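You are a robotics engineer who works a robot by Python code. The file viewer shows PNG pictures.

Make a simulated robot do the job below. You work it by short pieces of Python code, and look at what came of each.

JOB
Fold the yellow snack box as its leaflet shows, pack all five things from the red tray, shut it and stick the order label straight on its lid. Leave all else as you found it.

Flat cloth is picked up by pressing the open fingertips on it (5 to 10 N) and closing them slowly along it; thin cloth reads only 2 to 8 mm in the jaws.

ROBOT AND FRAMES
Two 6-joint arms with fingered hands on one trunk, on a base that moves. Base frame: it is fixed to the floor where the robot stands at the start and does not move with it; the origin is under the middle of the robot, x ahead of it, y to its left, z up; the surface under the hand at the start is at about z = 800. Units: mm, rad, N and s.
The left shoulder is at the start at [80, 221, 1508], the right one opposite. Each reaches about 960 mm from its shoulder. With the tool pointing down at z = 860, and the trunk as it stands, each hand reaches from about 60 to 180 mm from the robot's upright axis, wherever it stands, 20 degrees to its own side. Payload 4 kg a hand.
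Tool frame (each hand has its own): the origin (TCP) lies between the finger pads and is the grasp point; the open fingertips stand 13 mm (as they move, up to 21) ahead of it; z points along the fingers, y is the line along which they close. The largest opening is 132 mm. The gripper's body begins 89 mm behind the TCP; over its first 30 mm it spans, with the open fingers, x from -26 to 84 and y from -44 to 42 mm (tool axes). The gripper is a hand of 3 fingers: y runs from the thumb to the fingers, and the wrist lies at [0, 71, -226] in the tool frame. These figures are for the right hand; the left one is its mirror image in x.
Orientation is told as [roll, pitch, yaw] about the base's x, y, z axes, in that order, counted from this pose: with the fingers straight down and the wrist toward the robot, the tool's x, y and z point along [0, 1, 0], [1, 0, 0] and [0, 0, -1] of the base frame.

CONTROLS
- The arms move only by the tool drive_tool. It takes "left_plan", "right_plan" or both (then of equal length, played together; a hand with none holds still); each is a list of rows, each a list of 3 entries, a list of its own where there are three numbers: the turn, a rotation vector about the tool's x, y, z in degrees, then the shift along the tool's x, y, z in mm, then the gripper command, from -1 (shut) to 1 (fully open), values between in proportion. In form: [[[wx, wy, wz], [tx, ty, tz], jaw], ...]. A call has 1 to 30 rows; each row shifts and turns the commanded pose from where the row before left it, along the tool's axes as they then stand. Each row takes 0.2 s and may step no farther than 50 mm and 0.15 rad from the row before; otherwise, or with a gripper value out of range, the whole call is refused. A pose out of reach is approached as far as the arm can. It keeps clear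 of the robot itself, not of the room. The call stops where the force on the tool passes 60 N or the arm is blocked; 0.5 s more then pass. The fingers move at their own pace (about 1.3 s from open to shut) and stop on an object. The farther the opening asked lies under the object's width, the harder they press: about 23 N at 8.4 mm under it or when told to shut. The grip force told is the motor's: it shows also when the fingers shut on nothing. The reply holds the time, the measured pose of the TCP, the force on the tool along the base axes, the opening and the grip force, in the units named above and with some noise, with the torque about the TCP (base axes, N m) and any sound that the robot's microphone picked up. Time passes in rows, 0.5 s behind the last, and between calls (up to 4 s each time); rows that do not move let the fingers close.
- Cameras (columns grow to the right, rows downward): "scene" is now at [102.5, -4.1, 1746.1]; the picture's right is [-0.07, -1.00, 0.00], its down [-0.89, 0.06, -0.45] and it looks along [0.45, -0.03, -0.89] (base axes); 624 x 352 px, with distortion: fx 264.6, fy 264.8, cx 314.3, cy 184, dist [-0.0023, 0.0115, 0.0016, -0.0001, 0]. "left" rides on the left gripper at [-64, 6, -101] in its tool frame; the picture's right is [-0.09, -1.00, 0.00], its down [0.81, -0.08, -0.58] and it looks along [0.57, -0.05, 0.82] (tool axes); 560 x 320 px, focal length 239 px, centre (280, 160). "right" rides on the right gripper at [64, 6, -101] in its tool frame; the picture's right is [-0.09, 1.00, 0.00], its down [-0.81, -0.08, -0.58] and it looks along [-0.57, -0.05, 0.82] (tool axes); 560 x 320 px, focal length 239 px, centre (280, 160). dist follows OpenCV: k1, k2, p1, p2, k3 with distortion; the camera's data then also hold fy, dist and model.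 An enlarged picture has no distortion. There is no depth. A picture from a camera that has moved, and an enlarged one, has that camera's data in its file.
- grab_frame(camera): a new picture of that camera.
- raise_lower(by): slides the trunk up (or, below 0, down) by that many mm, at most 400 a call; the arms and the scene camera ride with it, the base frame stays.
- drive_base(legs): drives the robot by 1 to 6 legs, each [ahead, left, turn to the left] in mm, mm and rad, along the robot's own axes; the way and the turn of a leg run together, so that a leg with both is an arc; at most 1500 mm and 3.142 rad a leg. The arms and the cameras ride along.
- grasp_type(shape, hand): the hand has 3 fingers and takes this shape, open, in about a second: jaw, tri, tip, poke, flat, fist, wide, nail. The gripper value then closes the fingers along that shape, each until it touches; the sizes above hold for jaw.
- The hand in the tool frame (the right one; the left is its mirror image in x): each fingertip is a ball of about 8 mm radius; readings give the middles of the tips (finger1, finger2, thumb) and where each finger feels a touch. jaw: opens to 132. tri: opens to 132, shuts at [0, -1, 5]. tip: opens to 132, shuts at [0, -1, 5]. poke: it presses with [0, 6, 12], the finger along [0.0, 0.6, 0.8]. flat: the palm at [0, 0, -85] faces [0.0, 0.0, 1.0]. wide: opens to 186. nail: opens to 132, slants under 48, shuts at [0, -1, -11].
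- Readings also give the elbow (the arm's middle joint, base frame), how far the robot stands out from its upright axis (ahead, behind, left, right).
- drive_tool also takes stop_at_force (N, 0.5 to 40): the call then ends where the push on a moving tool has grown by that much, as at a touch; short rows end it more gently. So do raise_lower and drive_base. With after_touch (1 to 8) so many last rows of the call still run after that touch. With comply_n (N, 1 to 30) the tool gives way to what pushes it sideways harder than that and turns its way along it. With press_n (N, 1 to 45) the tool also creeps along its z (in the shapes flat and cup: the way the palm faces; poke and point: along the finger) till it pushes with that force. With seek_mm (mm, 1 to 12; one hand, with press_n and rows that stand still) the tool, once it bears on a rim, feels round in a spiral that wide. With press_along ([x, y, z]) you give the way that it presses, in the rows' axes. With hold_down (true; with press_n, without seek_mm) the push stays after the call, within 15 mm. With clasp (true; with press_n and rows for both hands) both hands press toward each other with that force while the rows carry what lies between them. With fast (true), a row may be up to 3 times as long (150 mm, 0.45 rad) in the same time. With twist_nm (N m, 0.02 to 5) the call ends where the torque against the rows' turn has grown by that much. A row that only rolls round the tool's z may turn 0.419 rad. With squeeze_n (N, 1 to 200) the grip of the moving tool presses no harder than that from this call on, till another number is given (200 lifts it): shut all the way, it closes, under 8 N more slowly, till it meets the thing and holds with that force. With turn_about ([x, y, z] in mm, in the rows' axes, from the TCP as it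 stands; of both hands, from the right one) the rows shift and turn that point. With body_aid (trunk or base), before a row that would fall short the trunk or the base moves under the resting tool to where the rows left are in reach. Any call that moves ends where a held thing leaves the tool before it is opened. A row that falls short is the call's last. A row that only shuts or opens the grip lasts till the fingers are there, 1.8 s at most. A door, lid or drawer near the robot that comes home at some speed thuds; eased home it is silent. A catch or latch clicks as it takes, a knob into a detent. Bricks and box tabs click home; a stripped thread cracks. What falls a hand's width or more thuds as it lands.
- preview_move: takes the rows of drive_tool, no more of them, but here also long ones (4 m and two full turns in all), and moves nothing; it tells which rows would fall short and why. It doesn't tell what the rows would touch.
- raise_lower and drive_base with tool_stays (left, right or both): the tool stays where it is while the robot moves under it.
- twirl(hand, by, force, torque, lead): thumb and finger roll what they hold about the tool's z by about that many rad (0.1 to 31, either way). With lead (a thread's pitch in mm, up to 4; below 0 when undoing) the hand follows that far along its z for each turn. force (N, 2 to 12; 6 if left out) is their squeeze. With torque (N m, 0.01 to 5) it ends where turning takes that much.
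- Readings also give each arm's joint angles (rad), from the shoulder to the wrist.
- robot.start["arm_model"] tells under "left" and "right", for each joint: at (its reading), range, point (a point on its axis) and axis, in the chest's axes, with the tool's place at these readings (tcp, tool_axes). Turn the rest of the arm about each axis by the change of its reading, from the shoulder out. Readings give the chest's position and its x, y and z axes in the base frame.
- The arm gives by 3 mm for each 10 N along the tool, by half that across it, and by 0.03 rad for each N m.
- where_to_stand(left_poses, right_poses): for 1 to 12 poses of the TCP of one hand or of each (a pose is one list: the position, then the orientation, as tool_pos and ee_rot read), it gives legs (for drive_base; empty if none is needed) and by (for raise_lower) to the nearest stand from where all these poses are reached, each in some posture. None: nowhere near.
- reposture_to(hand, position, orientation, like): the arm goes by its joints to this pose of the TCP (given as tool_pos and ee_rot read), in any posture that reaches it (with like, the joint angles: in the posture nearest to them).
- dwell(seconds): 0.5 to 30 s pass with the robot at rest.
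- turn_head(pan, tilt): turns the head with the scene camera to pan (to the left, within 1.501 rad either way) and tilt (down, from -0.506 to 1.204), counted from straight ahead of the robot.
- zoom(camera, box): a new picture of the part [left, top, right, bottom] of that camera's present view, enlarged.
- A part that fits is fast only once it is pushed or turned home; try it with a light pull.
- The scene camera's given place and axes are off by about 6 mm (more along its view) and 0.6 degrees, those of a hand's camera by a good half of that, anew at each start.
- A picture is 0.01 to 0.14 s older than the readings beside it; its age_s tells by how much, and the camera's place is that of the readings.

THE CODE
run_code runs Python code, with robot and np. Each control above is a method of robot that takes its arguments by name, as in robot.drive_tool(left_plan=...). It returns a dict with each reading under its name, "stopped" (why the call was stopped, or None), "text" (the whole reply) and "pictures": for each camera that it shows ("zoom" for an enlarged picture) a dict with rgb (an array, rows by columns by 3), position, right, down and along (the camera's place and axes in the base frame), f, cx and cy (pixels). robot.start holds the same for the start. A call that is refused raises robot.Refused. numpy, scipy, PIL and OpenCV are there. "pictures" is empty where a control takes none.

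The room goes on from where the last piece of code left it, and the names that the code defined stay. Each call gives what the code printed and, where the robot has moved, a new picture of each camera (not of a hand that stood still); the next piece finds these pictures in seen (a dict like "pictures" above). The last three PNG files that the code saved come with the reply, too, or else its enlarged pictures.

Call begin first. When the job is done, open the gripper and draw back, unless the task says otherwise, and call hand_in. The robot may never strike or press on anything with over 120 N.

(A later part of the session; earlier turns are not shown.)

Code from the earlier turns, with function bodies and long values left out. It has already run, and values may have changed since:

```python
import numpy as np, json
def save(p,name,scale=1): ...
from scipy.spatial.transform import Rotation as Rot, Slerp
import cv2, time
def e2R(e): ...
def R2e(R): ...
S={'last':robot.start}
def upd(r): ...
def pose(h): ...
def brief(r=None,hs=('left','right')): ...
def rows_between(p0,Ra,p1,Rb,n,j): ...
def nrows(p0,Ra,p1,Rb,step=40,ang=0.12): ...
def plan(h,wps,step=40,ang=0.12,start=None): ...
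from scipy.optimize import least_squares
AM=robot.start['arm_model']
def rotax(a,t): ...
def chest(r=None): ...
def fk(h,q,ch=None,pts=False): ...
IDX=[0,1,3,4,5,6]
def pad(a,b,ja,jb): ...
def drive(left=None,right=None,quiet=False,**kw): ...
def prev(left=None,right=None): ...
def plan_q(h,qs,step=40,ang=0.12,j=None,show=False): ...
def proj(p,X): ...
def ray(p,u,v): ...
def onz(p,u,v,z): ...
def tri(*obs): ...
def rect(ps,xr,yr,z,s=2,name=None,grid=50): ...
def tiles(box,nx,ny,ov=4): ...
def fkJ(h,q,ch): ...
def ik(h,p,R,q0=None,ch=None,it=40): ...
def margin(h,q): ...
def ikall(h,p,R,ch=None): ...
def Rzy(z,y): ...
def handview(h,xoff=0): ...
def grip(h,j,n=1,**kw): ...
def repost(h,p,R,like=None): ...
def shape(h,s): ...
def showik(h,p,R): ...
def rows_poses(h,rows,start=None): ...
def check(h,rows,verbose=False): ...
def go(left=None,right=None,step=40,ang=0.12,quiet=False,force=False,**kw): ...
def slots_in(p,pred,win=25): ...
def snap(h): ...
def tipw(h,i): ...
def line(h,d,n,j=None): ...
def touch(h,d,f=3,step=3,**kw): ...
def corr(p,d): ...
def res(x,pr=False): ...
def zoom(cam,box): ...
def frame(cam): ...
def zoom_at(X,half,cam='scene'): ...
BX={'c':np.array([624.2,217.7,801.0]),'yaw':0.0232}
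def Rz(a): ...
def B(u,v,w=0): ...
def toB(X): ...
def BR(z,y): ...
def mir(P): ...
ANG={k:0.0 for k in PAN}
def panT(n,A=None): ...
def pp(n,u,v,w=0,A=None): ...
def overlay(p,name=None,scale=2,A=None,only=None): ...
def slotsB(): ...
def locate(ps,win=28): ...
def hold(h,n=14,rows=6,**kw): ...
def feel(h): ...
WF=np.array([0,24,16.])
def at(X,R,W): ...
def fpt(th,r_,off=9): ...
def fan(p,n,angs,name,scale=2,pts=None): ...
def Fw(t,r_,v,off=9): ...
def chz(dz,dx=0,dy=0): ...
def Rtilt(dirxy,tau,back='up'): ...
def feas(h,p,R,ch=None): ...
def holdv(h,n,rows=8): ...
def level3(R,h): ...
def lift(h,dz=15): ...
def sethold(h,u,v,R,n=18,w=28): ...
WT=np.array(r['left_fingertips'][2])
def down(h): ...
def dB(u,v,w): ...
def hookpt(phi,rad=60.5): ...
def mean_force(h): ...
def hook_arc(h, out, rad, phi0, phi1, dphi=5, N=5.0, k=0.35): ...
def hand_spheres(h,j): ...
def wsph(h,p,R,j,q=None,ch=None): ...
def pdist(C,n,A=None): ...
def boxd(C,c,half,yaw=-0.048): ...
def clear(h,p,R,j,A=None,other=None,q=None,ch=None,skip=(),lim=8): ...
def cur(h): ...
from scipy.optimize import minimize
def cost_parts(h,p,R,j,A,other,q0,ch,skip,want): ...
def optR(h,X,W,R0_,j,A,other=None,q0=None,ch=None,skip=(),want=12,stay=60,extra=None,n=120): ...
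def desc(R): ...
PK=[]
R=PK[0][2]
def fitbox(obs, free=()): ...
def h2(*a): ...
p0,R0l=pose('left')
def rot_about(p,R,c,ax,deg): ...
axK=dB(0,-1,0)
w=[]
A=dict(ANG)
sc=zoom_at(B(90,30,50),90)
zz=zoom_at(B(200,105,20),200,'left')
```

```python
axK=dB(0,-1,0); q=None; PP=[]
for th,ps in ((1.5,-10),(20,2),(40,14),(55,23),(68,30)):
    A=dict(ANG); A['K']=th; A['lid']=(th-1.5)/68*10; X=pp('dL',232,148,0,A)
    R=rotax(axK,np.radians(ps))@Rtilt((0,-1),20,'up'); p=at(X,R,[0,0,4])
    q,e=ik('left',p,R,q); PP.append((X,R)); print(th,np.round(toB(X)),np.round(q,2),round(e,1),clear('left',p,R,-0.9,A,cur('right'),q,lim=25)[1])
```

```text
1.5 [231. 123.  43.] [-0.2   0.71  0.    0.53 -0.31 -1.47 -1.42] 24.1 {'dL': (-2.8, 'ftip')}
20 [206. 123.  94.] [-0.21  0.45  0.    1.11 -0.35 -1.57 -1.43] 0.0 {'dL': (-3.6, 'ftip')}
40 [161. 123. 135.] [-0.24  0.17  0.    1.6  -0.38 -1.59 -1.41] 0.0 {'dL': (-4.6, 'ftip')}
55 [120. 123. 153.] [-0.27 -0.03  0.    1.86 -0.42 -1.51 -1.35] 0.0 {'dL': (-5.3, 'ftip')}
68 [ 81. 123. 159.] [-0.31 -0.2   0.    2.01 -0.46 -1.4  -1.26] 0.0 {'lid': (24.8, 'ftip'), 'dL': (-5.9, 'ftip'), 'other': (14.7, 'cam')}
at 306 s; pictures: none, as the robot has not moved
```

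```python
q=None; PP=[]
for th,ps in ((1.5,12),(15,17),(28,22),(42,26),(55,29),(68,32)):
    A=dict(ANG); A['K']=th; A['lid']=(th-1.5)/68*10; X=pp('dL',230,148,0,A)
    R=rotax(axK,np.radians(ps))@Rtilt((0,-1),22,'up'); p=at(X,R,[0,0,4])
    q,e=ik('left',p,R,q); PP.append((p,R)); print(th,np.round(toB(X)),np.round(q,2),round(e,1),clear('left',p,R,-0.9,A,cur('right'),q,lim=25)[1])
p,R=PP[0]
go(left=[(pose('left')[0]+[0,0,40],None),(p-R[:,2]*70,R)])
go(left=[(p,R)],step=10)
zz=frame('left'); overlay(zz,'b.png')
r=grip('left',-1,squeeze_n=12); brief(r); print(feel('left'),r['left_fingertips'])
```

```text
1.5 [229. 123.  43.] [-0.2   0.42  0.    0.99 -0.35 -1.26 -1.33] 0.0 {'dL': (-2.7, 'ftip')}
15 [212. 123.  80.] [-0.21  0.28  0.    1.29 -0.36 -1.33 -1.35] 0.0 {'dL': (-2.7, 'ttip')}
28 [188. 123. 111.] [-0.22  0.15  0.    1.53 -0.37 -1.36 -1.35] 0.0 {'dL': (-2.7, 'ftip')}
42 [155. 123. 136.] [-0.24  0.02  0.    1.74 -0.39 -1.38 -1.34] 0.0 {'dL': (-3.7, 'ftip')}
55 [119. 123. 151.] [-0.26 -0.1   0.    1.89 -0.4  -1.37 -1.31] 0.0 {'dL': (-4.8, 'ftip')}
68 [ 81. 123. 157.] [-0.29 -0.23  0.    2.01 -0.43 -1.32 -1.26] 0.0 {'dL': (-5.8, 'ftip'), 'other': (19.6, 'cam')}
t 308.3 stopped None
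  left [789.9, 346.6, 909.2] [0.224, -0.378, -1.735] F [1.1, -0.9, -0.2] w 33.2 gf 0.1
t 310.2 stopped None
  left [801.6, 320.2, 849.8] [0.224, -0.378, -1.735] F [-0.4, 0.1, -0.2] w 33.2 gf 0.1
t 312.1 stopped None
  left [801.6, 320.1, 849.8] [0.222, -0.378, -1.735] F [-0.1, -0.8, 0.8] w 0.2 gf 11.8
  right [581.8, 219.0, 815.2] [-0.263, -0.027, 1.551] F [-3.5, -3.6, 31.1] w 130.1 gf 0.0
['left_touch: [[-12.4, 1.7, 4.7], [11.5, 1.5, 5.0], [-0.1, -1.5, 3.2]]'] [[-12.0, 7.8, 5.0], [12.4, 7.2, 4.9], [0.2, -7.8, 4.0]]
at 312 s; pictures: scene, left, b.png
```

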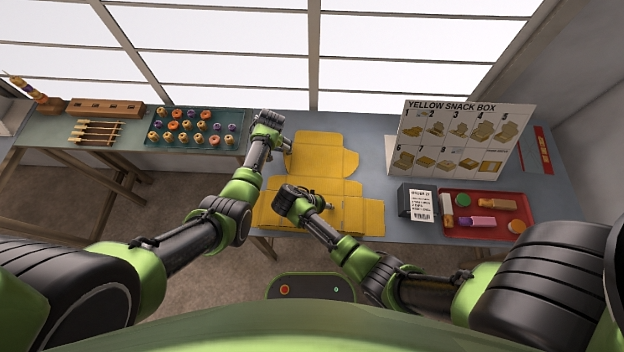

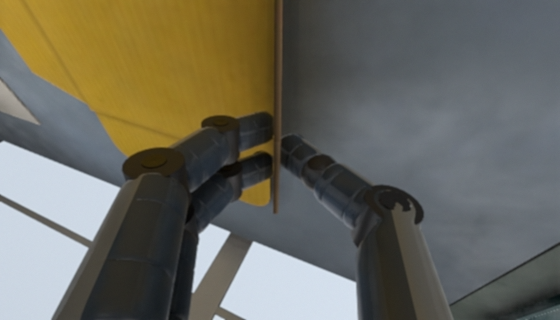

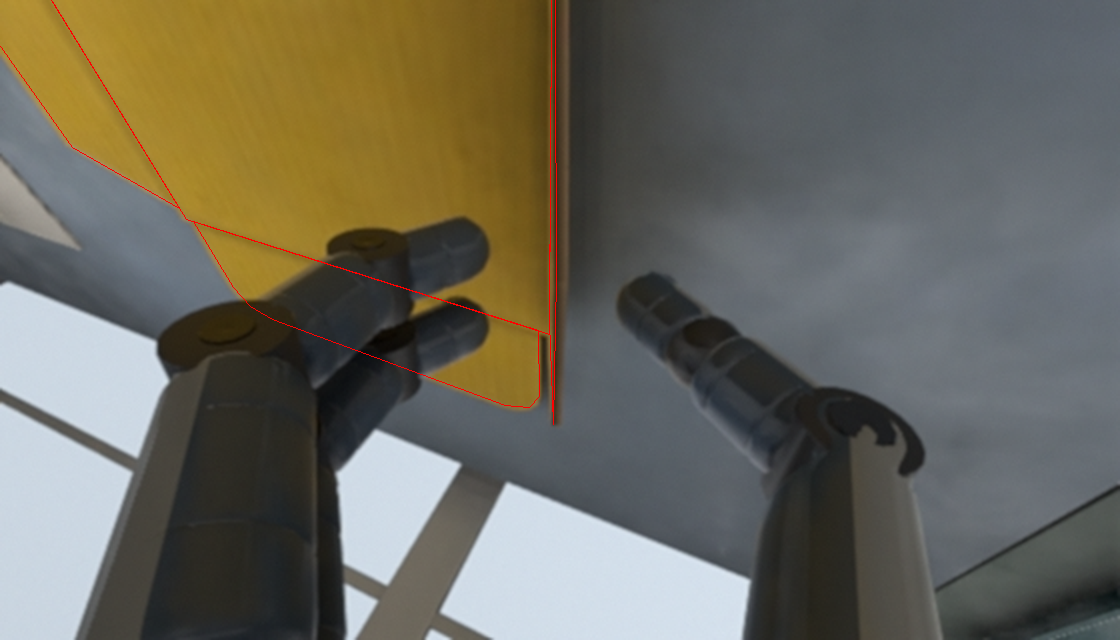

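```python
for seg in (PP[1:3],PP[3:5],PP[5:]):
    r=go(left=seg,step=8,ang=0.05); print(feel('left'))
    if np.linalg.norm(r['left_force'])>14: break
A=dict(ANG); A['K']=68; A['lid']=10
sc=zoom_at(B(60,30,80),100); overlay(sc,'a.png',A=A)
```

```text
t 314.7 stopped None
  left [761.4, 322.5, 914.3] [0.419, -0.353, -1.798] F [2.6, -2.6, -1.0] w 0.2 gf 11.9
['left_touch: [[-11.6, 0.3, 4.7], [11.3, 1.6, 5.0], [-0.7, -1.8, 3.9]]']
t 317.6 stopped None
  left [690.2, 327.6, 956.8] [0.54, -0.329, -1.855] F [2.7, -2.3, -0.6] w 0.0 gf 12.2
['left_touch: [[-9.2, -1.6, 3.6], [12.9, 3.0, 4.5], [-1.6, -1.7, 3.7]]']
t 319.1 stopped None
  left [652.9, 332.1, 962.4] [0.6, -0.321, -1.869] F [2.5, -3.1, 2.3] w 1.4 gf 12.3
['left_touch: [[-10.3, -1.9, 3.0], [12.9, 4.2, 4.0], [-1.9, -1.9, 4.2]]']
at 319 s; pictures: scene, left, a.png
```

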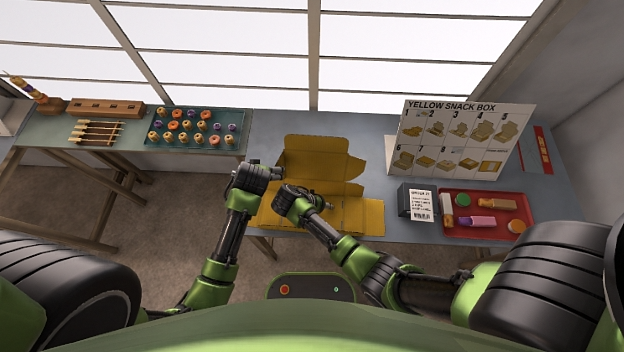

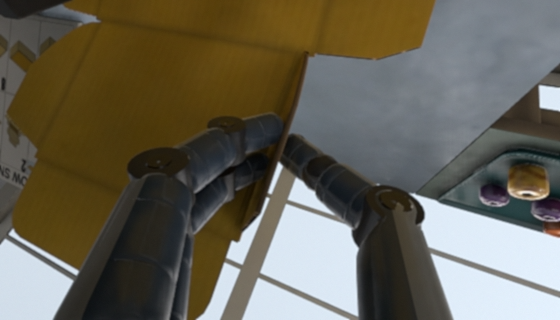

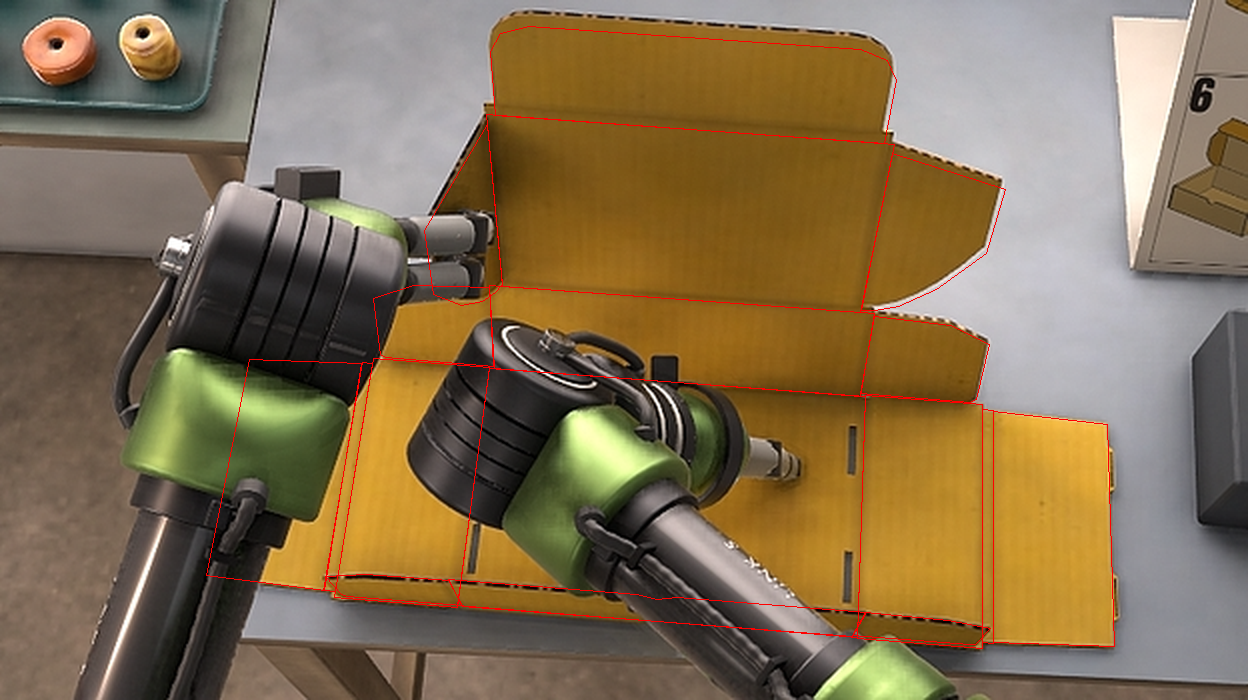

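```python
r=go(left=[PP[4],PP[3]],step=10,ang=0.06)
r=grip('left',-0.4,squeeze_n=200)
p,R=pose('left'); go(left=[(p-R[:,2]*50,None),(p-R[:,2]*50+dB(0,130,0),None)],step=20,quiet=True)
ANG['K']=38; ANG['lid']=0
sc=zoom_at(B(90,30,50),100); overlay(sc,'a.png')
zz=frame('left'); overlay(zz,'b.png')
```

```text
t 321.2 stopped None
  left [727.4, 328.9, 937.5] [0.473, -0.349, -1.822] F [0.9, 0.6, 2.8] w 1.7 gf 12.3
at 326 s; pictures: scene, left, a.png, b.png
```

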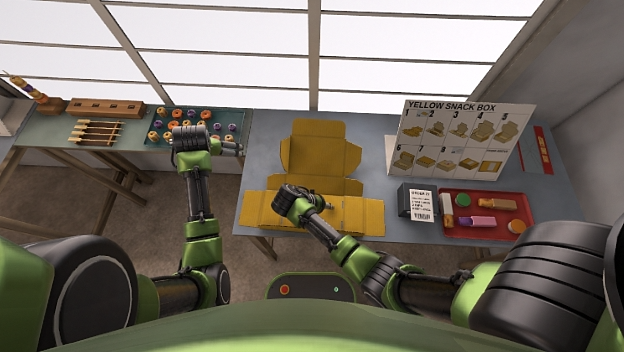

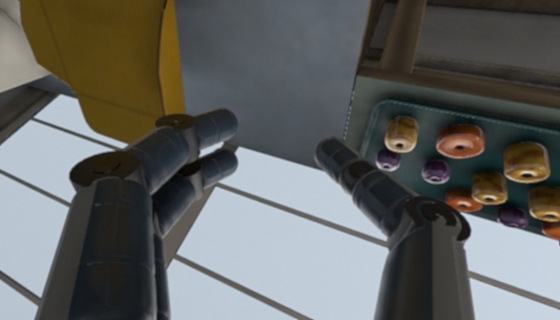

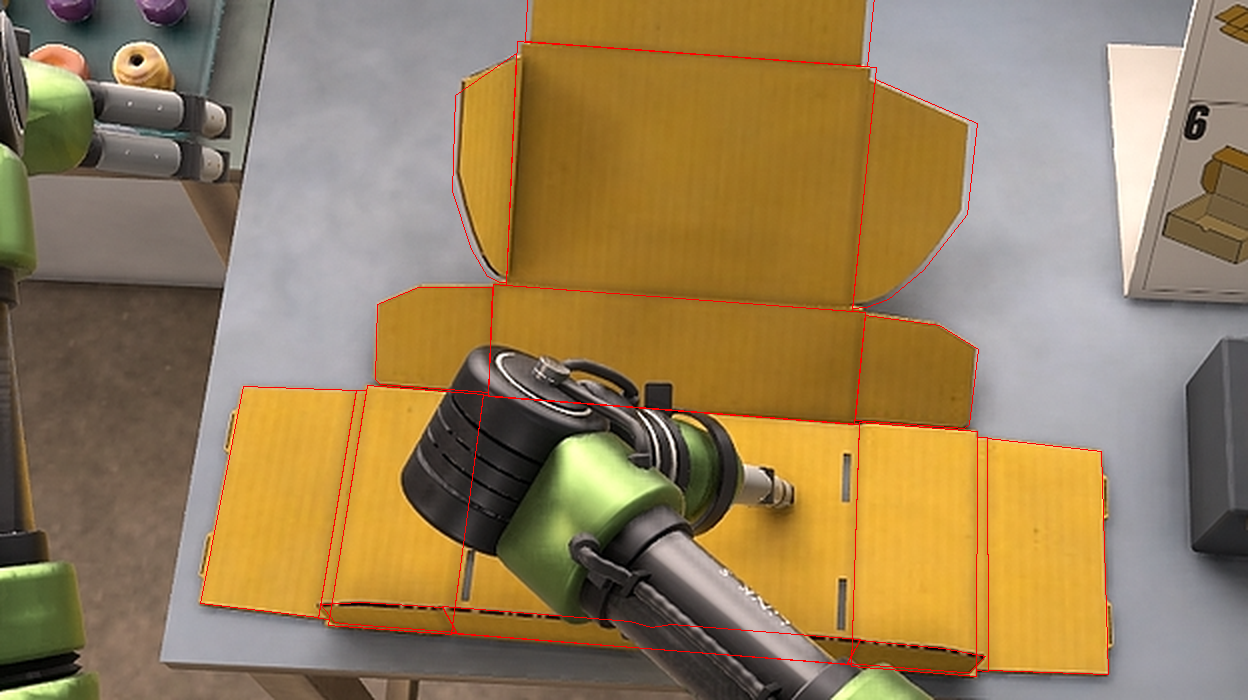

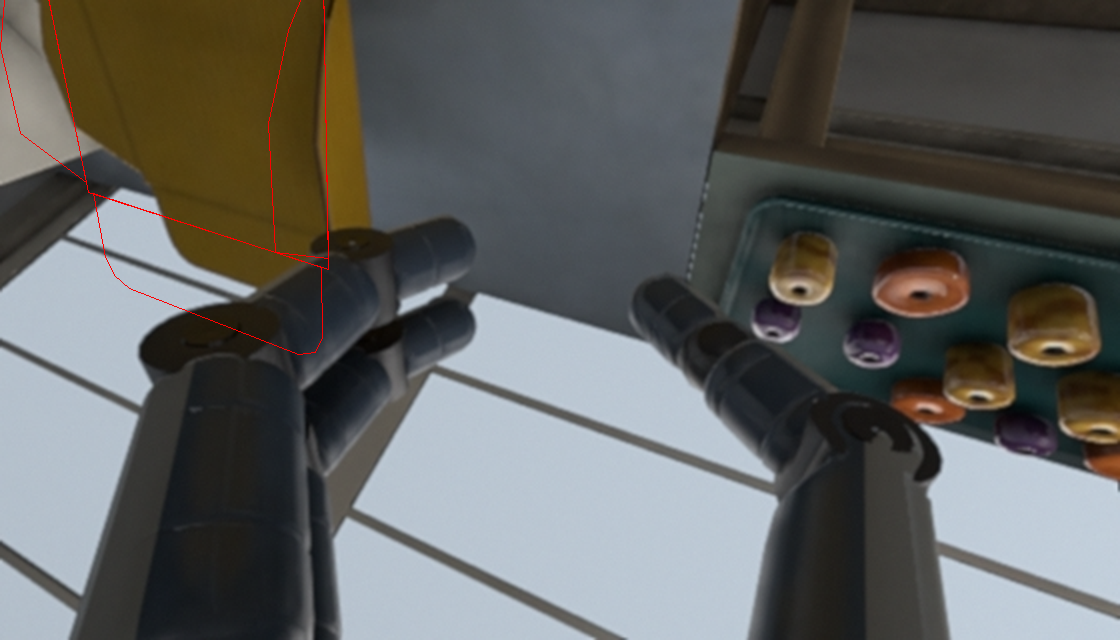

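```python
fitbox([(sc,'base',(39.1,-110),h2(846,478)),(sc,'base',(-39.1,-110),h2(842,604)),(sc,'base',(-39.1,110),h2(468,575)),(sc,'IL',(68.5,264),h2(243,387)),(sc,'IL',(-68.5,264),h2(201,603)),(sc,'IR',(68.5,-264),h2(1101,452)),
 (sc,'K',(145,-113),h2(863,312)),(sc,'lid',(291,-105),h2(870,68)),(sc,'lid',(291,105),h2(523,44)),(sc,'dL',(263,167),h2(463,81)),(sc,'dL',(209,167),h2(458,173)),(sc,'dR',(263,-167),h2(967,124)),(sc,'eFL',(-127,183),h2(322,605)),(sc,'eFR',(-127,-183),h2(980,658)),
 (zz,'dR',(263,-167),h2(42,45)),(zz,'lid',(291,-105),h2(152,167))],free=('K','lid','dL','F'))
for tl in (30,36,42):
  for u0 in (-8,4,16):
    R=level3(BR([np.sin(np.radians(tl)),0,-np.cos(np.radians(tl))],[0,1,0]),'right'); p=B(u0,-15,16); q,e=ik('right',p,R)
    out=[]
    for th in (120,125,130,135):
        A=dict(ANG); A['K']=th; A['lid']=3; c=clear('right',p,R,1,A,None,q,lim=99)[1]; out.append(min(c[k][0] for k in ('lid','tuck','dL','K') if k in c))
    print(tl,u0,round(margin('right',q),2),out,c['F'],c['table'])
```

```text
box [564.  216.7] -0.0966 {'K': np.float64(65.0), 'lid': np.float64(-55.1), 'dL': np.float64(65.0), 'F': np.float64(87.5)} err [ 2.1  2.8  2.1  3.6  4.7  4.4 17.1 24.1 21.   1.9  3.4 21.5  5.2  2.4
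 62.3 21.4]
30 -8 0.26 [-9.3, -33.4, -50.2, -32.8] (10.9, 'f0') (2.2, 'ttip')
30 4 0.28 [-19.7, -44.2, -49.7, -29.2] (13.7, 'cam') (2.2, 'ttip')
30 16 0.3 [-29.7, -53.7, -40.9, -26.0] (1.8, 'cam') (2.2, 'ttip')
36 -8 0.28 [10.0, -10.3, -33.3, -44.8] (3.7, 'f0') (2.0, 'ttip')
36 4 0.3 [-0.1, -20.8, -44.9, -46.6] (9.4, 'palm') (2.0, 'ttip')
36 16 0.32 [-10.1, -30.4, -54.7, -39.6] (7.3, 'cam') (2.0, 'ttip')
42 -8 0.29 [23.2, 6.9, -11.2, -32.7] (-2.1, 'f0') (1.8, 'ttip')
42 4 0.32 [13.1, -2.6, -21.8, -44.6] (-0.7, 'palm') (1.8, 'ttip')
42 16 0.34 [3.1, -12.0, -31.3, -55.9] (4.3, 'palm') (1.8, 'ttip')
at 326 s; pictures: none, as the robot has not moved
```

```python
ANG.update(K=34,lid=-3,dL=65); BX['c'][:2]=[564.3,214.5]; BX['yaw']=-0.081
fitbox([(sc,'base',(39.1,-110),h2(846,478)),(sc,'base',(-39.1,-110),h2(842,604)),(sc,'base',(-39.1,110),h2(468,575)),(sc,'IL',(68.5,264),h2(243,387)),(sc,'IL',(-68.5,264),h2(201,603)),(sc,'IR',(68.5,-264),h2(1101,452)),
 (sc,'K',(145,-113),h2(863,312)),(sc,'lid',(291,-105),h2(870,68)),(sc,'lid',(291,105),h2(523,44)),(sc,'dL',(263,167),h2(463,81)),(sc,'dL',(209,167),h2(458,173)),(sc,'dR',(263,-167),h2(967,124)),(sc,'eFL',(-127,183),h2(322,605)),(sc,'eFR',(-127,-183),h2(980,658)),
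 (zz,'dR',(263,-167),h2(75,122))],free=('K','lid','dL','F'))
overlay(zz,'b.png')
```

```text
box [563.  215.4] -0.0861 {'K': np.float64(24.9), 'lid': np.float64(4.3), 'dL': np.float64(63.8), 'F': np.float64(88.3)} err [1.9 1.8 0.7 0.2 1.3 2.5 0.2 1.9 1.6 0.3 1.4 1.8 2.5 1.7 7.3]
at 326 s; pictures: b.png
```

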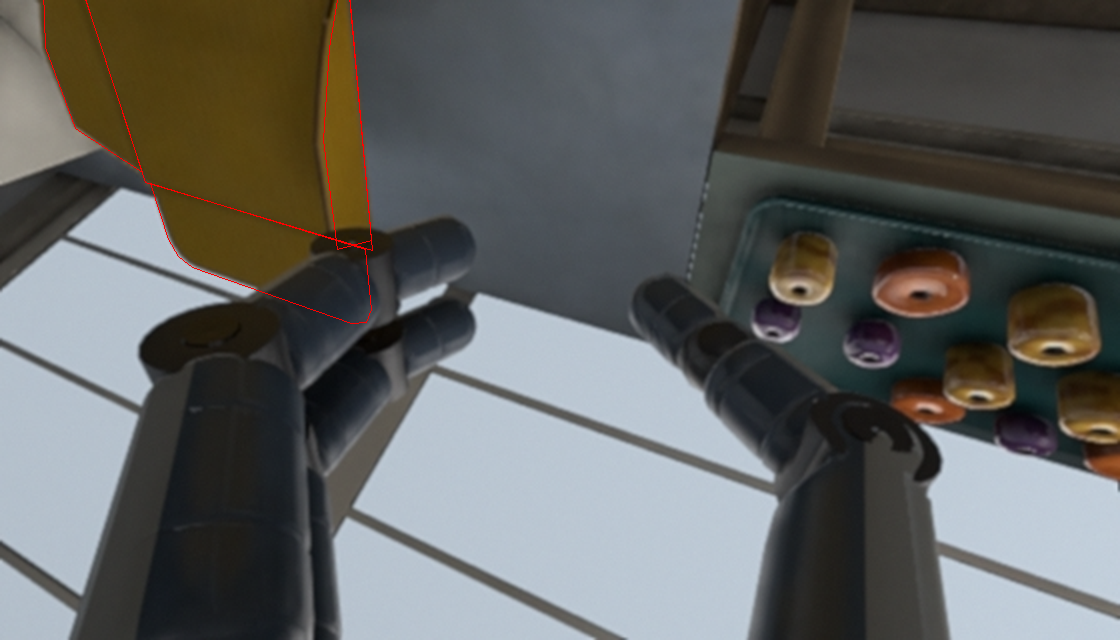

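```python
BX['c'][:2]=[564.0,214.7]; BX['yaw']=-0.082; ANG.update(K=27,lid=2,dL=64,F=88)
def tips_of(h,j):
    L,N=hand_spheres(h,j); return L[N=='ftip',:3]
def place(X,n,R,T,off=9.3):
    # n: unit normal pointing to the hand's side; T: tips (tool); the nearest tip is off from the plane, their middle lies over X
    Tw=np.atleast_2d(T)@R.T; m=Tw.mean(0); d=((Tw-m)@n).min()
    return X+n*(off-d)-m
def optP(h,X,n,T,R0_,j,A,other=None,q0=None,ch=None,skip=(),want=12,stay=60,extra=None,nf=120,off=9.3):
    q0=np.array(q0 if q0 is not None else S['last'][h+'_joint angles']); q0=ik(h,place(X,n,R0_,T,off),R0_,q0,ch)[0]
    def f(x):
        R=Rot.from_rotvec(x).as_matrix()@R0_
        return cost_parts(h,place(X,n,R,T,off),R,j,A,other,q0,ch,skip,want)[0]+stay*(x@x)+(extra(R) if extra else 0)
    s=minimize(f,np.zeros(3),method='Nelder-Mead',options=dict(maxfev=nf,xatol=0.01,fatol=0.3,initial_simplex=np.vstack([np.zeros(3),0.25*np.eye(3)])))
    R=Rot.from_rotvec(s.x).as_matrix()@R0_; p=place(X,n,R,T,off); q,e=ik(h,p,R,q0,ch)
    return p,R,q,e,s.fun
def pn(n,A=None): return panT(n,A)[0][:,2]
RH3=level3(BR([np.sin(np.radians(36)),0,-np.cos(np.radians(36))],[0,1,0]),'right'); pH3=B(-3,-12,16); qH3=ik('right',pH3,RH3)[0]; oth=wsph('right',pH3,RH3,1,qH3)
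TF=tips_of('left','flat')
R=Rtilt((0,-1),82,'up'); q=None; PK=[]
for th,u,v in ((27,205,75),(40,195,75),(53,185,72),(66,175,70),(79,165,70),(92,150,70),(103,138,70),(114,134,70),(124,134,70),(133,134,70)):
    A=dict(ANG); A['K']=th; A['lid']=6 if u>160 else (0 if th<120 else -(th-120)*1.3); n_='lid' if u>145 else 'K'; X=pp(n_,u,v,0,A)
    p,R,q,e,c=optP('left',X,-pn(n_,A),TF,R,'flat',A,oth,q,skip=[('lid',['ftip','f2']),('K',['ftip','f2'])]); PK.append((th,p,R,q))
    print(th,np.round(toB(p)),desc(R),np.round(q,2),round(e,1),round(c),clear('left',p,R,'flat',A,oth,q)[1])
```

```text
27 [188.  96.  33.] z[ 0.24 -0.92 -0.31] y[ 0.2  -0.26  0.94] [ 0.08  0.66  0.    0.18  0.69 -1.01 -1.84] 0.9 1069 {'lid': (-9.8, 'f1'), 'dL': (-9.9, 'f1')}
40 [200.  65.  82.] z[-0.41 -0.47 -0.79] y[-0.67  0.74 -0.1 ] [-0.08  2.16  0.    0.03  1.22 -1.08 -3.  ] 982.7 16036264 {'lid': (-10.0, 'f1'), 'tuck': (-23.1, 'palm'), 'dL': (-10.2, 'f0')}
53 [172.  50.  90.] z[-0.7  -0.12 -0.7 ] y[-0.21  0.98  0.05] [-0.05  2.16  0.    0.03  1.1  -1.28 -3.  ] 960.9 16527410 {'lid': (0.0, 'ftip'), 'tuck': (0.8, 'box')}
66 [148.  49.  97.] z[-0.7  -0.13 -0.71] y[-0.22  0.98  0.03] [-0.06  2.16  0.    0.03  1.08 -1.31 -3.  ] 946.4 16152453 {'lid': (0.0, 'ftip')}
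79 [121.  47.  99.] z[-0.73 -0.05 -0.68] y[-0.06  1.   -0.01] [-0.08  2.16  0.    0.03  1.05 -1.4  -3.  ] 942.3 16529079 {'lid': (0.0, 'ftip')}
92 [100.  47.  89.] z[-0.75 -0.05 -0.65] y[ 0.03  0.99 -0.11] [-0.09  2.16  0.    0.03  1.05 -1.51 -3.  ] 941.1 17332099 {'K': (7.7, 'ftip'), 'lid': (0.0, 'ftip')}
103 [84. 49. 82.] z[-0.79 -0.09 -0.61] y[ 0.11  0.95 -0.28] [-0.09  2.16  0.    0.03  1.08 -1.69 -3.  ] 940.8 18335824 {'K': (0.6, 'ftip'), 'lid': (-0.0, 'ftip')}
114 [69. 55. 83.] z[-0.83 -0.16 -0.53] y[ 0.25  0.74 -0.62] [-0.07  2.16  0.    0.03  1.24 -1.91 -3.  ] 964.2 19639028 {'K': (-0.0, 'ftip'), 'lid': (0.3, 'ftip')}
124 [63. 56. 77.] z[-0.97 -0.1  -0.24] y[ 0.12  0.66 -0.74] [-0.05  2.16  0.    0.03  1.59 -2.01 -3.  ] 989.5 22780637 {'K': (0.0, 'ftip'), 'lid': (4.2, 'ftip')}
133 [66. 65. 68.] z[-0.81 -0.58  0.01] y[-0.43  0.59 -0.68] [ 0.04  2.16  0.    0.03  2.03 -1.59 -3.  ] 1097.3 24506553 {'K': (0.0, 'ftip'), 'lid': (4.9, 'ftip'), 'table': (-40.3, 'wr')}
at 326 s; pictures: none, as the robot has not moved
```

```python
def ik(h,p,R,q0=None,ch=None,it=40):
    if np.ndim(R)==1: R=e2R(R)
    ch=ch or chest(); pc=ch[1].T@(np.array(p,float)-ch[0]); Rc=ch[1].T@R; rg=AM[h]['_rg'].copy(); rg[3,0]=0.3
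    q=np.array(q0 if q0 is not None else S['last'][h+'_joint angles'],float); best=(1e9,q.copy())
    for k in range(it):
        a,B_,J=fkJ(h,q,ch); e=np.r_[pc-a,300*cv2.Rodrigues(Rc@B_.T)[0].ravel()]; en=np.linalg.norm(e)
        if en<best[0]: best=(en,q.copy())
        if en<0.05: break
        d=np.linalg.solve(J.T@J+(25+20*en)*np.eye(6),J.T@e)
        blocked=((q[IDX]<=rg[IDX,0]+1e-6)&(d<0))|((q[IDX]>=rg[IDX,1]-1e-6)&(d>0))
        if blocked.any():
            J=J*(~blocked); d=np.linalg.solve(J.T@J+(25+20*en)*np.eye(6),J.T@e)
        mx=np.abs(d).max()
        if mx>0.5: d*=0.5/mx
        if mx<1e-4: break
        q[IDX]+=d; q=np.clip(q,rg[:,0],rg[:,1])
    return best[1],best[0]
ch=chz(-60); qH3,e=ik('right',pH3,RH3,None,ch); print(np.round(qH3,2),e); oth=wsph('right',pH3,RH3,1,qH3,ch)
R=Rtilt((0.25,-1),95,'up'); q=np.array([0.1,0.4,0,0.9,0.7,-1.2,-1.9]); PK=[]
for th,u,v in ((27,205,80),(40,195,80),(53,185,78),(66,175,75),(79,165,72),(92,152,70),(103,138,70),(114,134,70),(124,134,70),(133,134,70)):
    A=dict(ANG); A['K']=th; A['lid']=6 if u>160 else (0 if th<120 else -(th-120)*1.3); n_='lid' if u>145 else 'K'; X=pp(n_,u,v,0,A)
    p,R,q,e,c=optP('left',X,-pn(n_,A),TF,R,'flat',A,oth,q,ch,skip=[('lid',['ftip','f2']),('K',['ftip','f2'])],want=8); PK.append((th,p,R,q))
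    print(th,np.round(toB(p)),desc(R),np.round(q,2),round(e,1),round(c),clear('left',p,R,'flat',A,oth,q,ch)[1])
```

```text
[-0.96 -0.13  0.    1.64 -0.79 -1.84 -0.36] 0.0024203528293803953
27 [197. 101.  32.] z[ 0.05 -0.98 -0.21] y[-0.11 -0.21  0.97] [ 0.11  0.63  0.    0.4   0.74 -1.17 -2.12] 0.0 403 {'lid': (-7.7, 'f1'), 'dL': (-5.9, 'f1')}
40 [186.  98.  53.] z[-0.14 -0.98 -0.18] y[-0.44 -0.1   0.89] [ 0.12  0.64  0.    0.41  0.87 -1.18 -2.55] 0.0 182 {'lid': (-4.3, 'f1'), 'dL': (-3.4, 'f1')}
53 [169.  93.  69.] z[-0.43 -0.84 -0.33] y[-0.54 -0.06  0.84] [ 0.05  0.71  0.    0.43  0.67 -1.3  -2.7 ] 0.0 33 {'lid': (0.0, 'ftip'), 'dL': (1.0, 'f1')}
66 [148.  89.  73.] z[-0.48 -0.82 -0.31] y[-0.52 -0.03  0.85] [ 0.04  0.62  0.    0.6   0.66 -1.4  -2.66] 0.0 0 {'lid': (0.0, 'ftip'), 'dL': (5.4, 'f1')}
79 [127.  86.  72.] z[-0.48 -0.82 -0.31] y[-0.52 -0.03  0.85] [ 0.04  0.51  0.    0.79  0.65 -1.47 -2.61] 0.0 0 {'K': (7.8, 'ftip'), 'lid': (0.0, 'ftip')}
92 [110.  84.  63.] z[-0.48 -0.82 -0.31] y[-0.52 -0.03  0.85] [ 0.04  0.45  0.    0.86  0.65 -1.47 -2.6 ] 0.0 0 {'K': (0.3, 'ftip'), 'lid': (-0.0, 'ftip')}
103 [99. 84. 51.] z[-0.48 -0.82 -0.31] y[-0.52 -0.03  0.85] [ 0.04  0.43  0.    0.86  0.65 -1.46 -2.62] 0.0 0 {'K': (-0.0, 'ftip'), 'lid': (4.3, 'ftip')}
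114 [88. 84. 47.] z[-0.48 -0.82 -0.31] y[-0.52 -0.03  0.85] [ 0.05  0.39  0.    0.9   0.65 -1.47 -2.62] 0.0 0 {'K': (0.0, 'ftip'), 'lid': (5.9, 'ftip')}
124 [77. 84. 45.] z[-0.48 -0.82 -0.31] y[-0.52 -0.03  0.85] [ 0.05  0.36  0.    0.95  0.65 -1.48 -2.61] 0.0 0 {'K': (0.0, 'ftip'), 'lid': (4.6, 'ftip')}
133 [68. 84. 41.] z[-0.48 -0.82 -0.31] y[-0.52 -0.03  0.85] [ 0.05  0.33  0.    0.99  0.65 -1.48 -2.61] 0.0 0 {'K': (-0.0, 'ftip'), 'lid': (3.5, 'ftip')}
at 326 s; pictures: none, as the robot has not moved
```

```python
lift('right',30)
r=upd(robot.raise_lower(by=-60,tool_stays='both')); brief(r)
go(right=[(B(-3,-12,50),RH3)],quiet=True)
r=sethold('right',-3,-12,RH3,n=26)
r=shape('left','flat')
Rin=BR([0.03,-0.93,-0.37],[-0.1,-0.37,0.93])
for v_ in (200,140,85): print(clear('left',at(B(197,v_,35),Rin,WF),Rin,'flat',None,cur('right'))[1])
go(left=[(at(B(190,215,90),Rin,WF),Rin),(at(B(197,170,35),Rin,WF),Rin)],step=25)
go(left=[(at(B(197,85,35),Rin,WF),Rin)],step=8)
sc=zoom_at(B(90,60,50),100); overlay(sc,'a.png')
```

```text
t 328.9 stopped None
  left [720.5, 479.5, 979.0] [0.476, -0.35, -1.818] F [0.1, 0.2, 0.7] w 40.5 gf 0.0
  right [579.9, 217.0, 833.6] [-0.261, -0.027, 1.561] F [0.1, -0.4, -0.2] w 131.7 gf 0.1
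t 335.3 stopped None
  right [560.1, 204.4, 817.2] [-0.637, -0.044, 1.487] F [1.1, -0.6, 27.3] w 131.6 gf 0.0
['right_touch: [[15.8, 81.0, 11.3], -, [5.1, -84.2, 8.4]]']
{'table2': (-17.6, 'palm')}
{'table2': (5.2, 'palm')}
{'lid': (1.1, 'f1'), 'dL': (1.1, 'f1')}
t 341.6 stopped None
  left [779.3, 391.4, 818.1] [0.273, -1.178, -1.909] F [0.3, 0.0, -0.3] w 0.0 gf 0.1
t 344.3 stopped None
  left [768.8, 307.4, 821.0] [0.266, -1.173, -1.913] F [1.1, 0.5, 0.3] w 0.0 gf 0.1
at 344 s; pictures: scene, right, left, a.png
```

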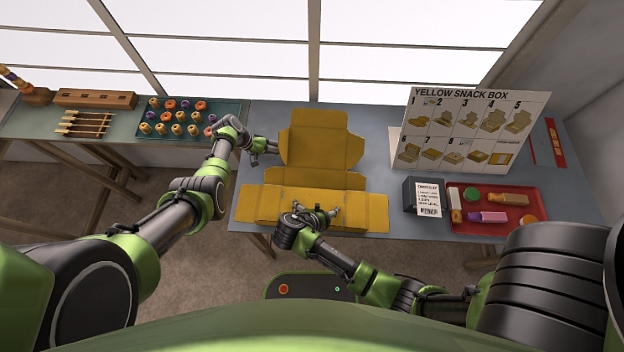

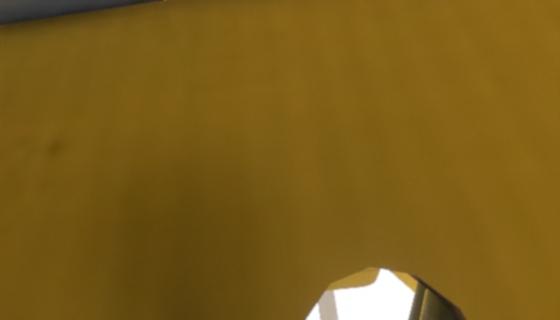

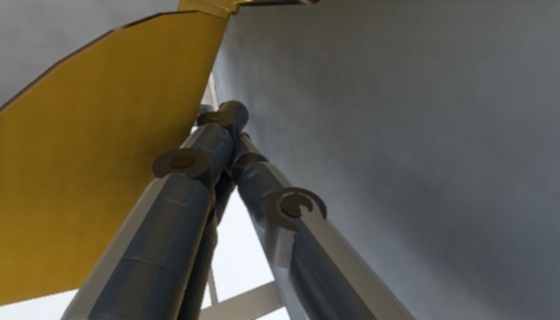

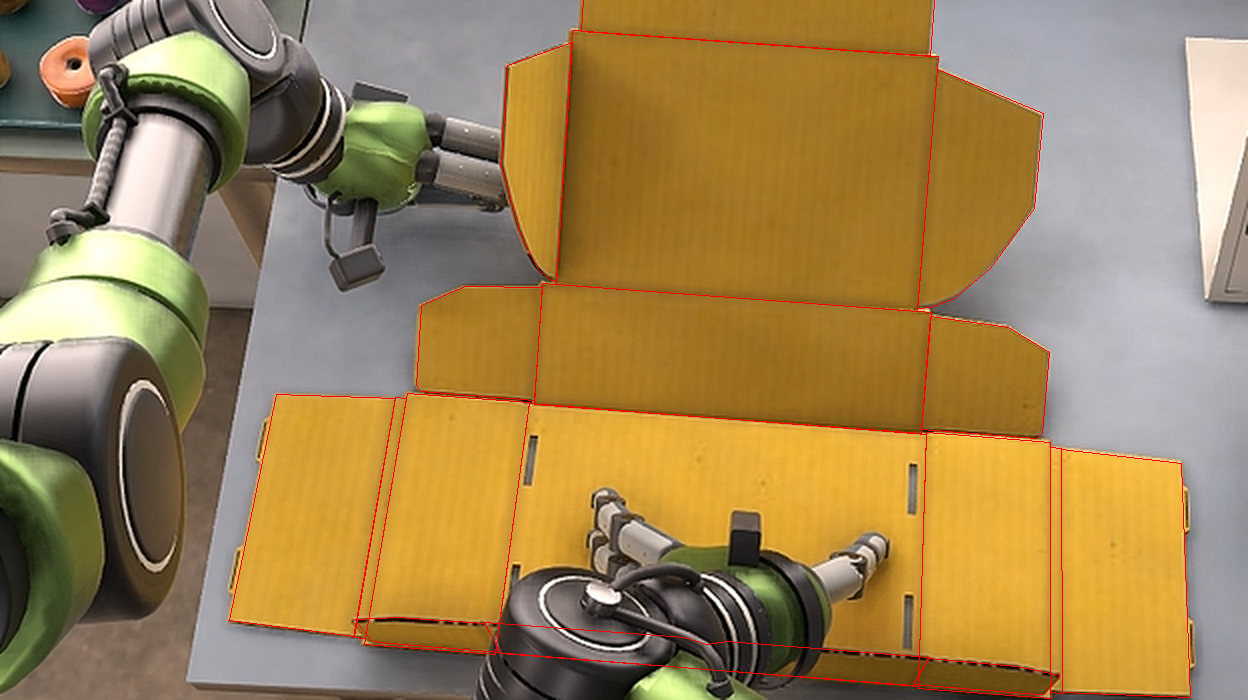

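```python
w=[(at(B(190,85,62),Rin,WF),Rin)]+[(p,R) for th,p,R,q in PK[2:4]]
r=go(left=w,step=7,ang=0.05); print(S['last']['right_force'],feel('left'))
r=go(left=[(p,R) for th,p,R,q in PK[4:6]],step=7,ang=0.05); print(S['last']['right_force'],feel('left'))
A=dict(ANG); A['K']=92; A['lid']=2
sc=zoom_at(B(40,30,80),105); overlay(sc,'a.png',A=A)
```

```text
t 349.5 stopped None
  left [721.0, 291.5, 873.8] [0.938, -1.022, 3.097] F [3.7, 0.8, 0.4] w 0.0 gf 0.0
[-0.6, -1.4, 24.9] []
t 351.6 stopped None
  left [679.1, 289.9, 863.6] [0.925, -1.026, 3.109] F [3.3, -0.5, 1.5] w 0.0 gf 0.1
[-0.7, -0.6, 25.1] []
at 352 s; pictures: scene, left, a.png
```

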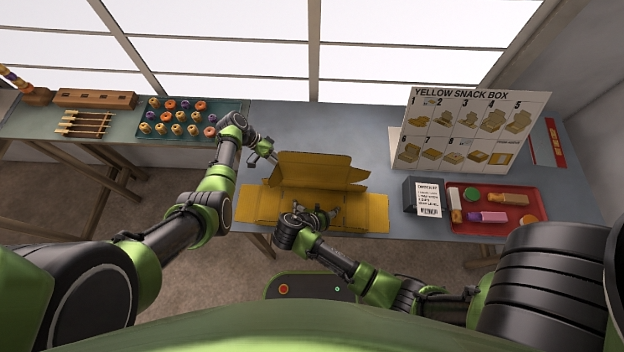

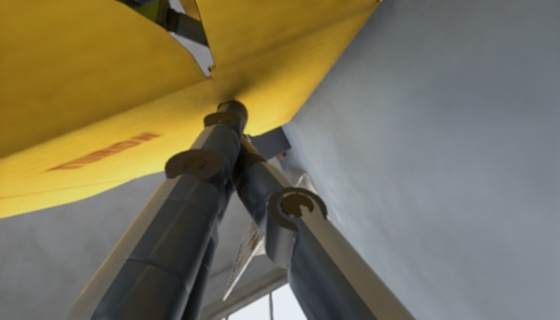

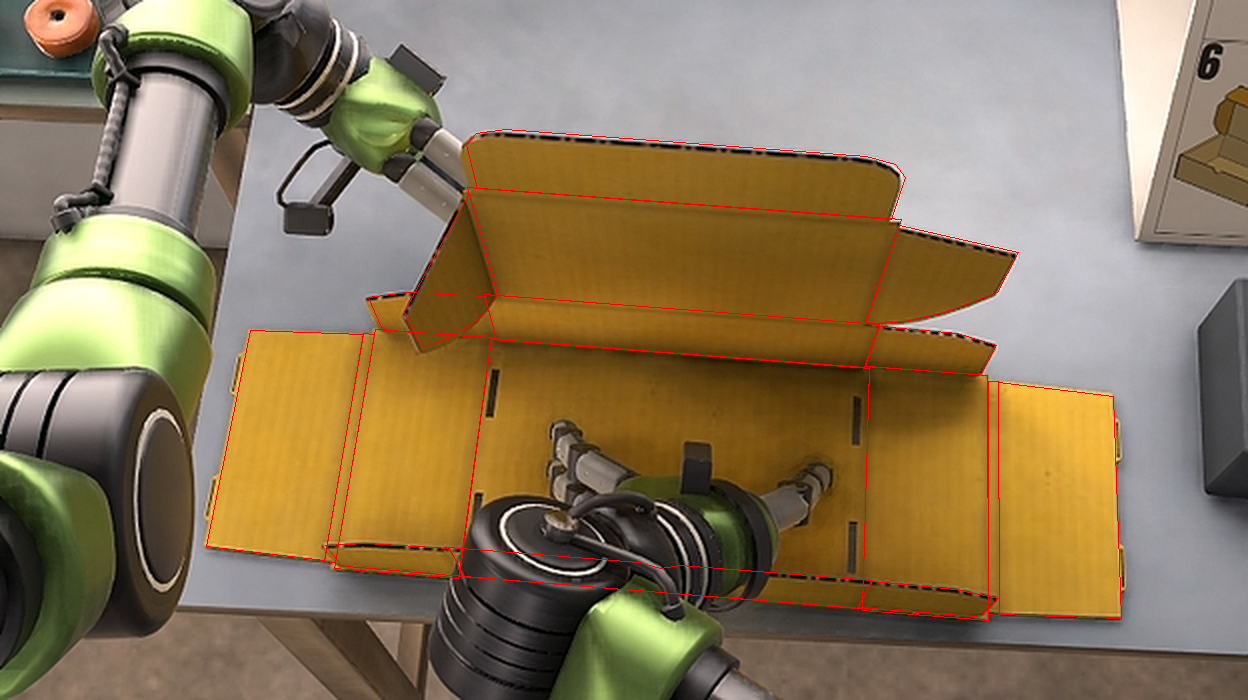

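```python
for th,p,R,q in PK[6:]:
    r=go(left=[(p,R)],step=5,quiet=True); r=upd(robot.dwell(seconds=0.5)); print(th,r['left_mean force'],r['right_mean force'])
    if np.linalg.norm(r['left_mean force'])>14: break
A=dict(ANG); A['K']=133; A['lid']=-15
sc=zoom_at(B(0,30,80),115); overlay(sc,'a.png',A=A)
r=go(left=[(p,R) for th,p,R,q in PK[8:3:-1]],step=8,quiet=True); r=upd(robot.dwell(seconds=2))
ANG['K']=90; ANG['lid']=0
sc=zoom_at(B(40,30,80),105); overlay(sc,'b.png')
zl=frame('left'); overlay(zl,'c.png')
```

```text
103 [-0.61, 2.25, 14.31] [2.11, -1.79, 24.55]
at 359 s; pictures: scene, left, a.png, b.png, c.png
```

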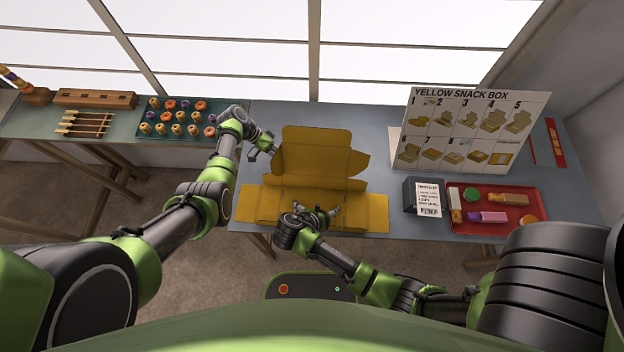

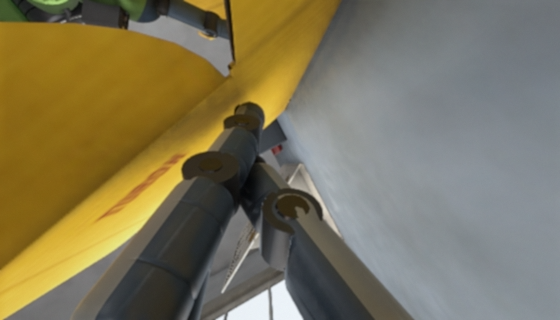

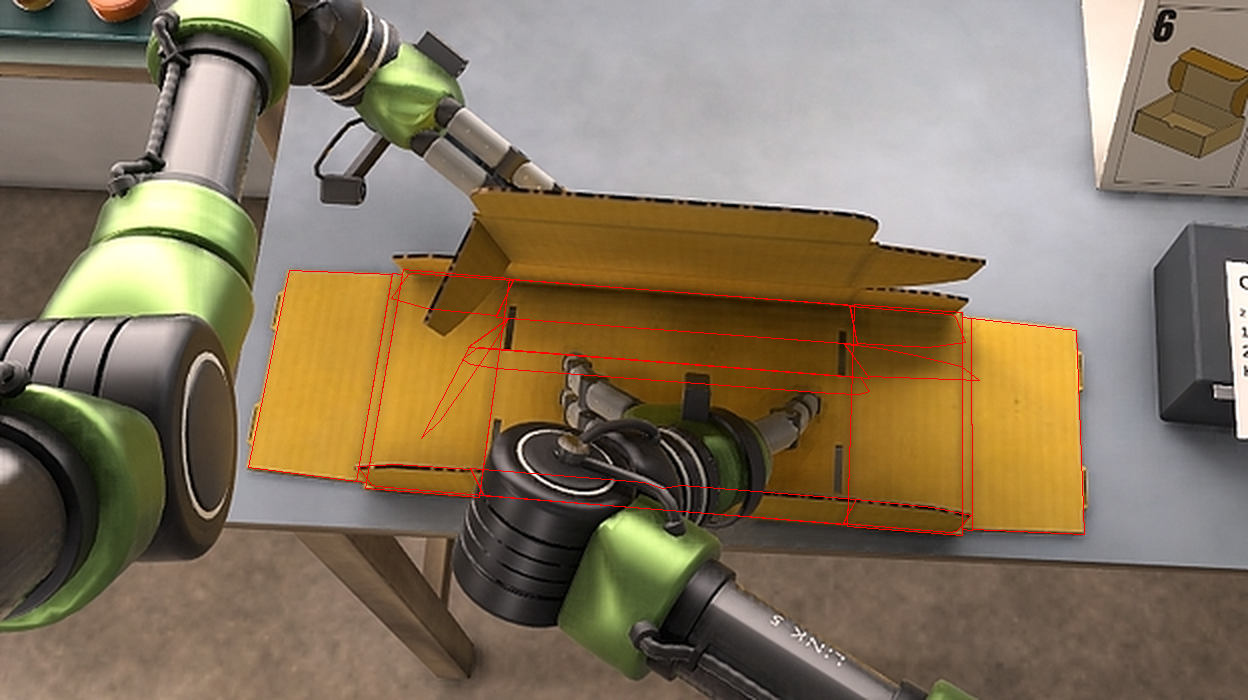

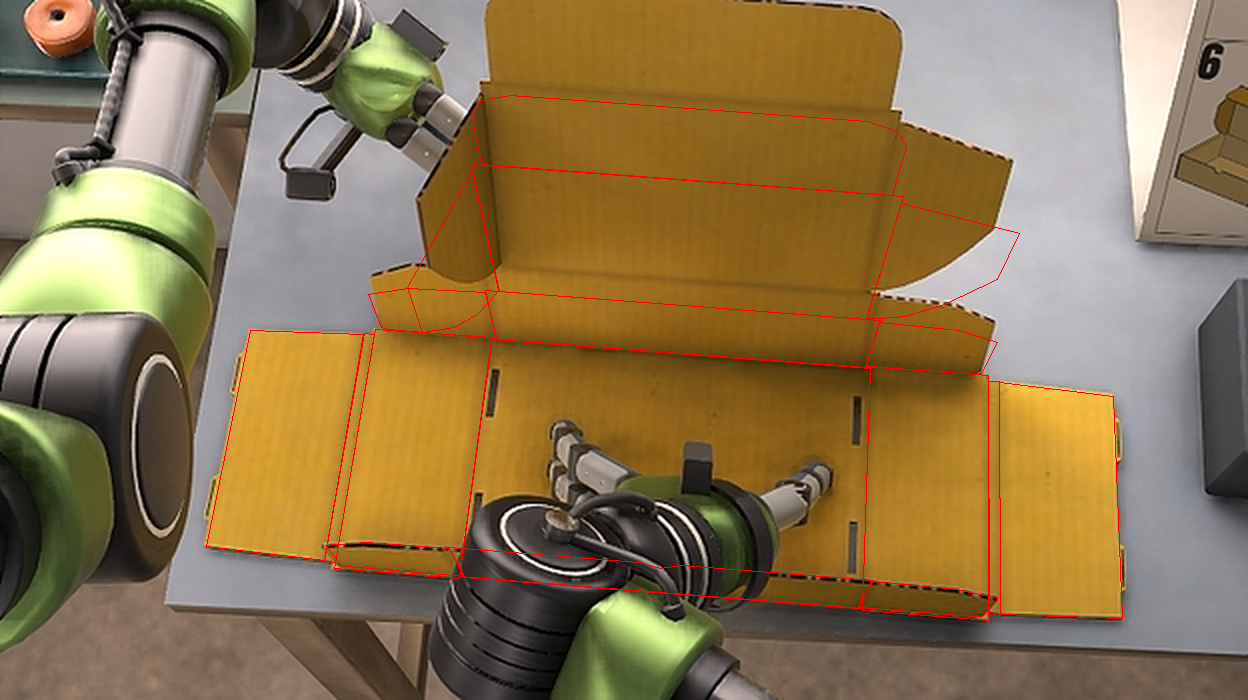

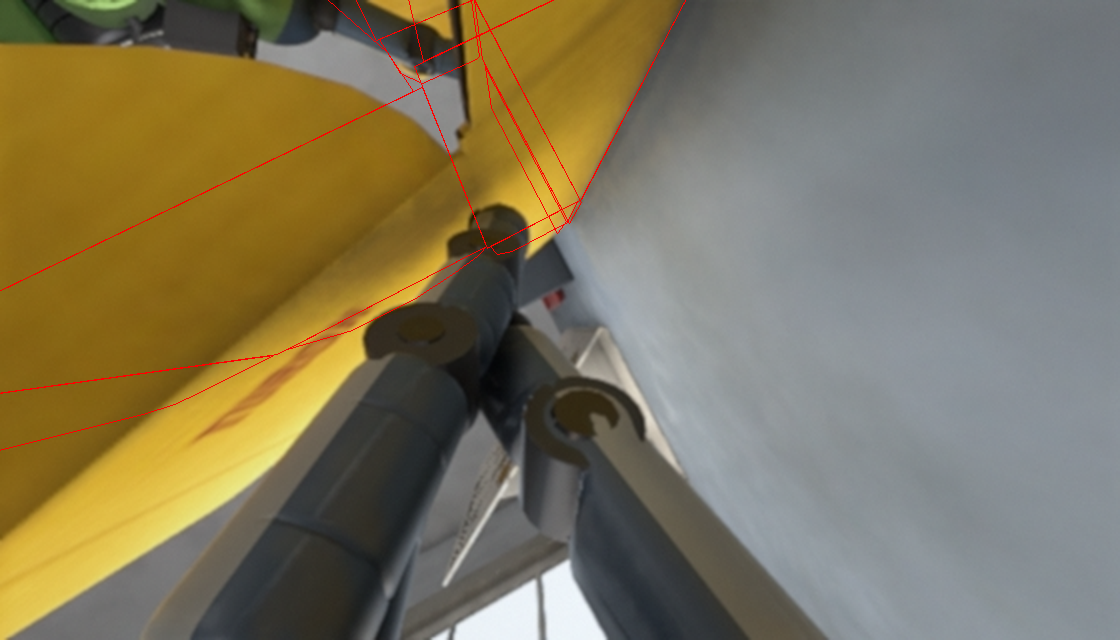

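```python
print(S['last']['left_fingertips'],S['last']['left_force'],S['last']['left_joint angles'],S['last']['chest position'])
for th,p,R,q in PK[4:]:
    C,rad,N=wsph('left',p,R,'flat',q); d=C[:,2]-rad-799.4; i=np.argsort(d)[:3]; print(th,[(N[k],round(d[k])) for k in i])
print(toB(pose('left')[0]),toB(PK[4][1]))
zz=zoom_at(pose('left')[0]+dB(30,70,0),45); save(zz,'a.png',2)
```

```text
[[-12.4, 14.6, 15.9], [12.0, 22.0, 16.6], [0.6, 23.3, 0.9]] [-0.5, -0.1, -0.2] [0.037, 0.483, 0.0, 0.834, 0.646, -1.454, -2.608] [173.3, 225.6, 1440.2]
79 [(np.str_('palm'), 64), (np.str_('cam'), 66), (np.str_('palm'), 66)]
92 [(np.str_('palm'), 54), (np.str_('cam'), 56), (np.str_('palm'), 57)]
103 [(np.str_('palm'), 42), (np.str_('cam'), 44), (np.str_('palm'), 45)]
114 [(np.str_('palm'), 38), (np.str_('cam'), 41), (np.str_('palm'), 41)]
124 [(np.str_('palm'), 36), (np.str_('cam'), 38), (np.str_('palm'), 39)]
133 [(np.str_('palm'), 33), (np.str_('cam'), 35), (np.str_('palm'), 35)]
[128.78417415  84.8335222   67.8       ] [127.04645151  85.76300184  72.11382142]
at 359 s; pictures: a.png
```

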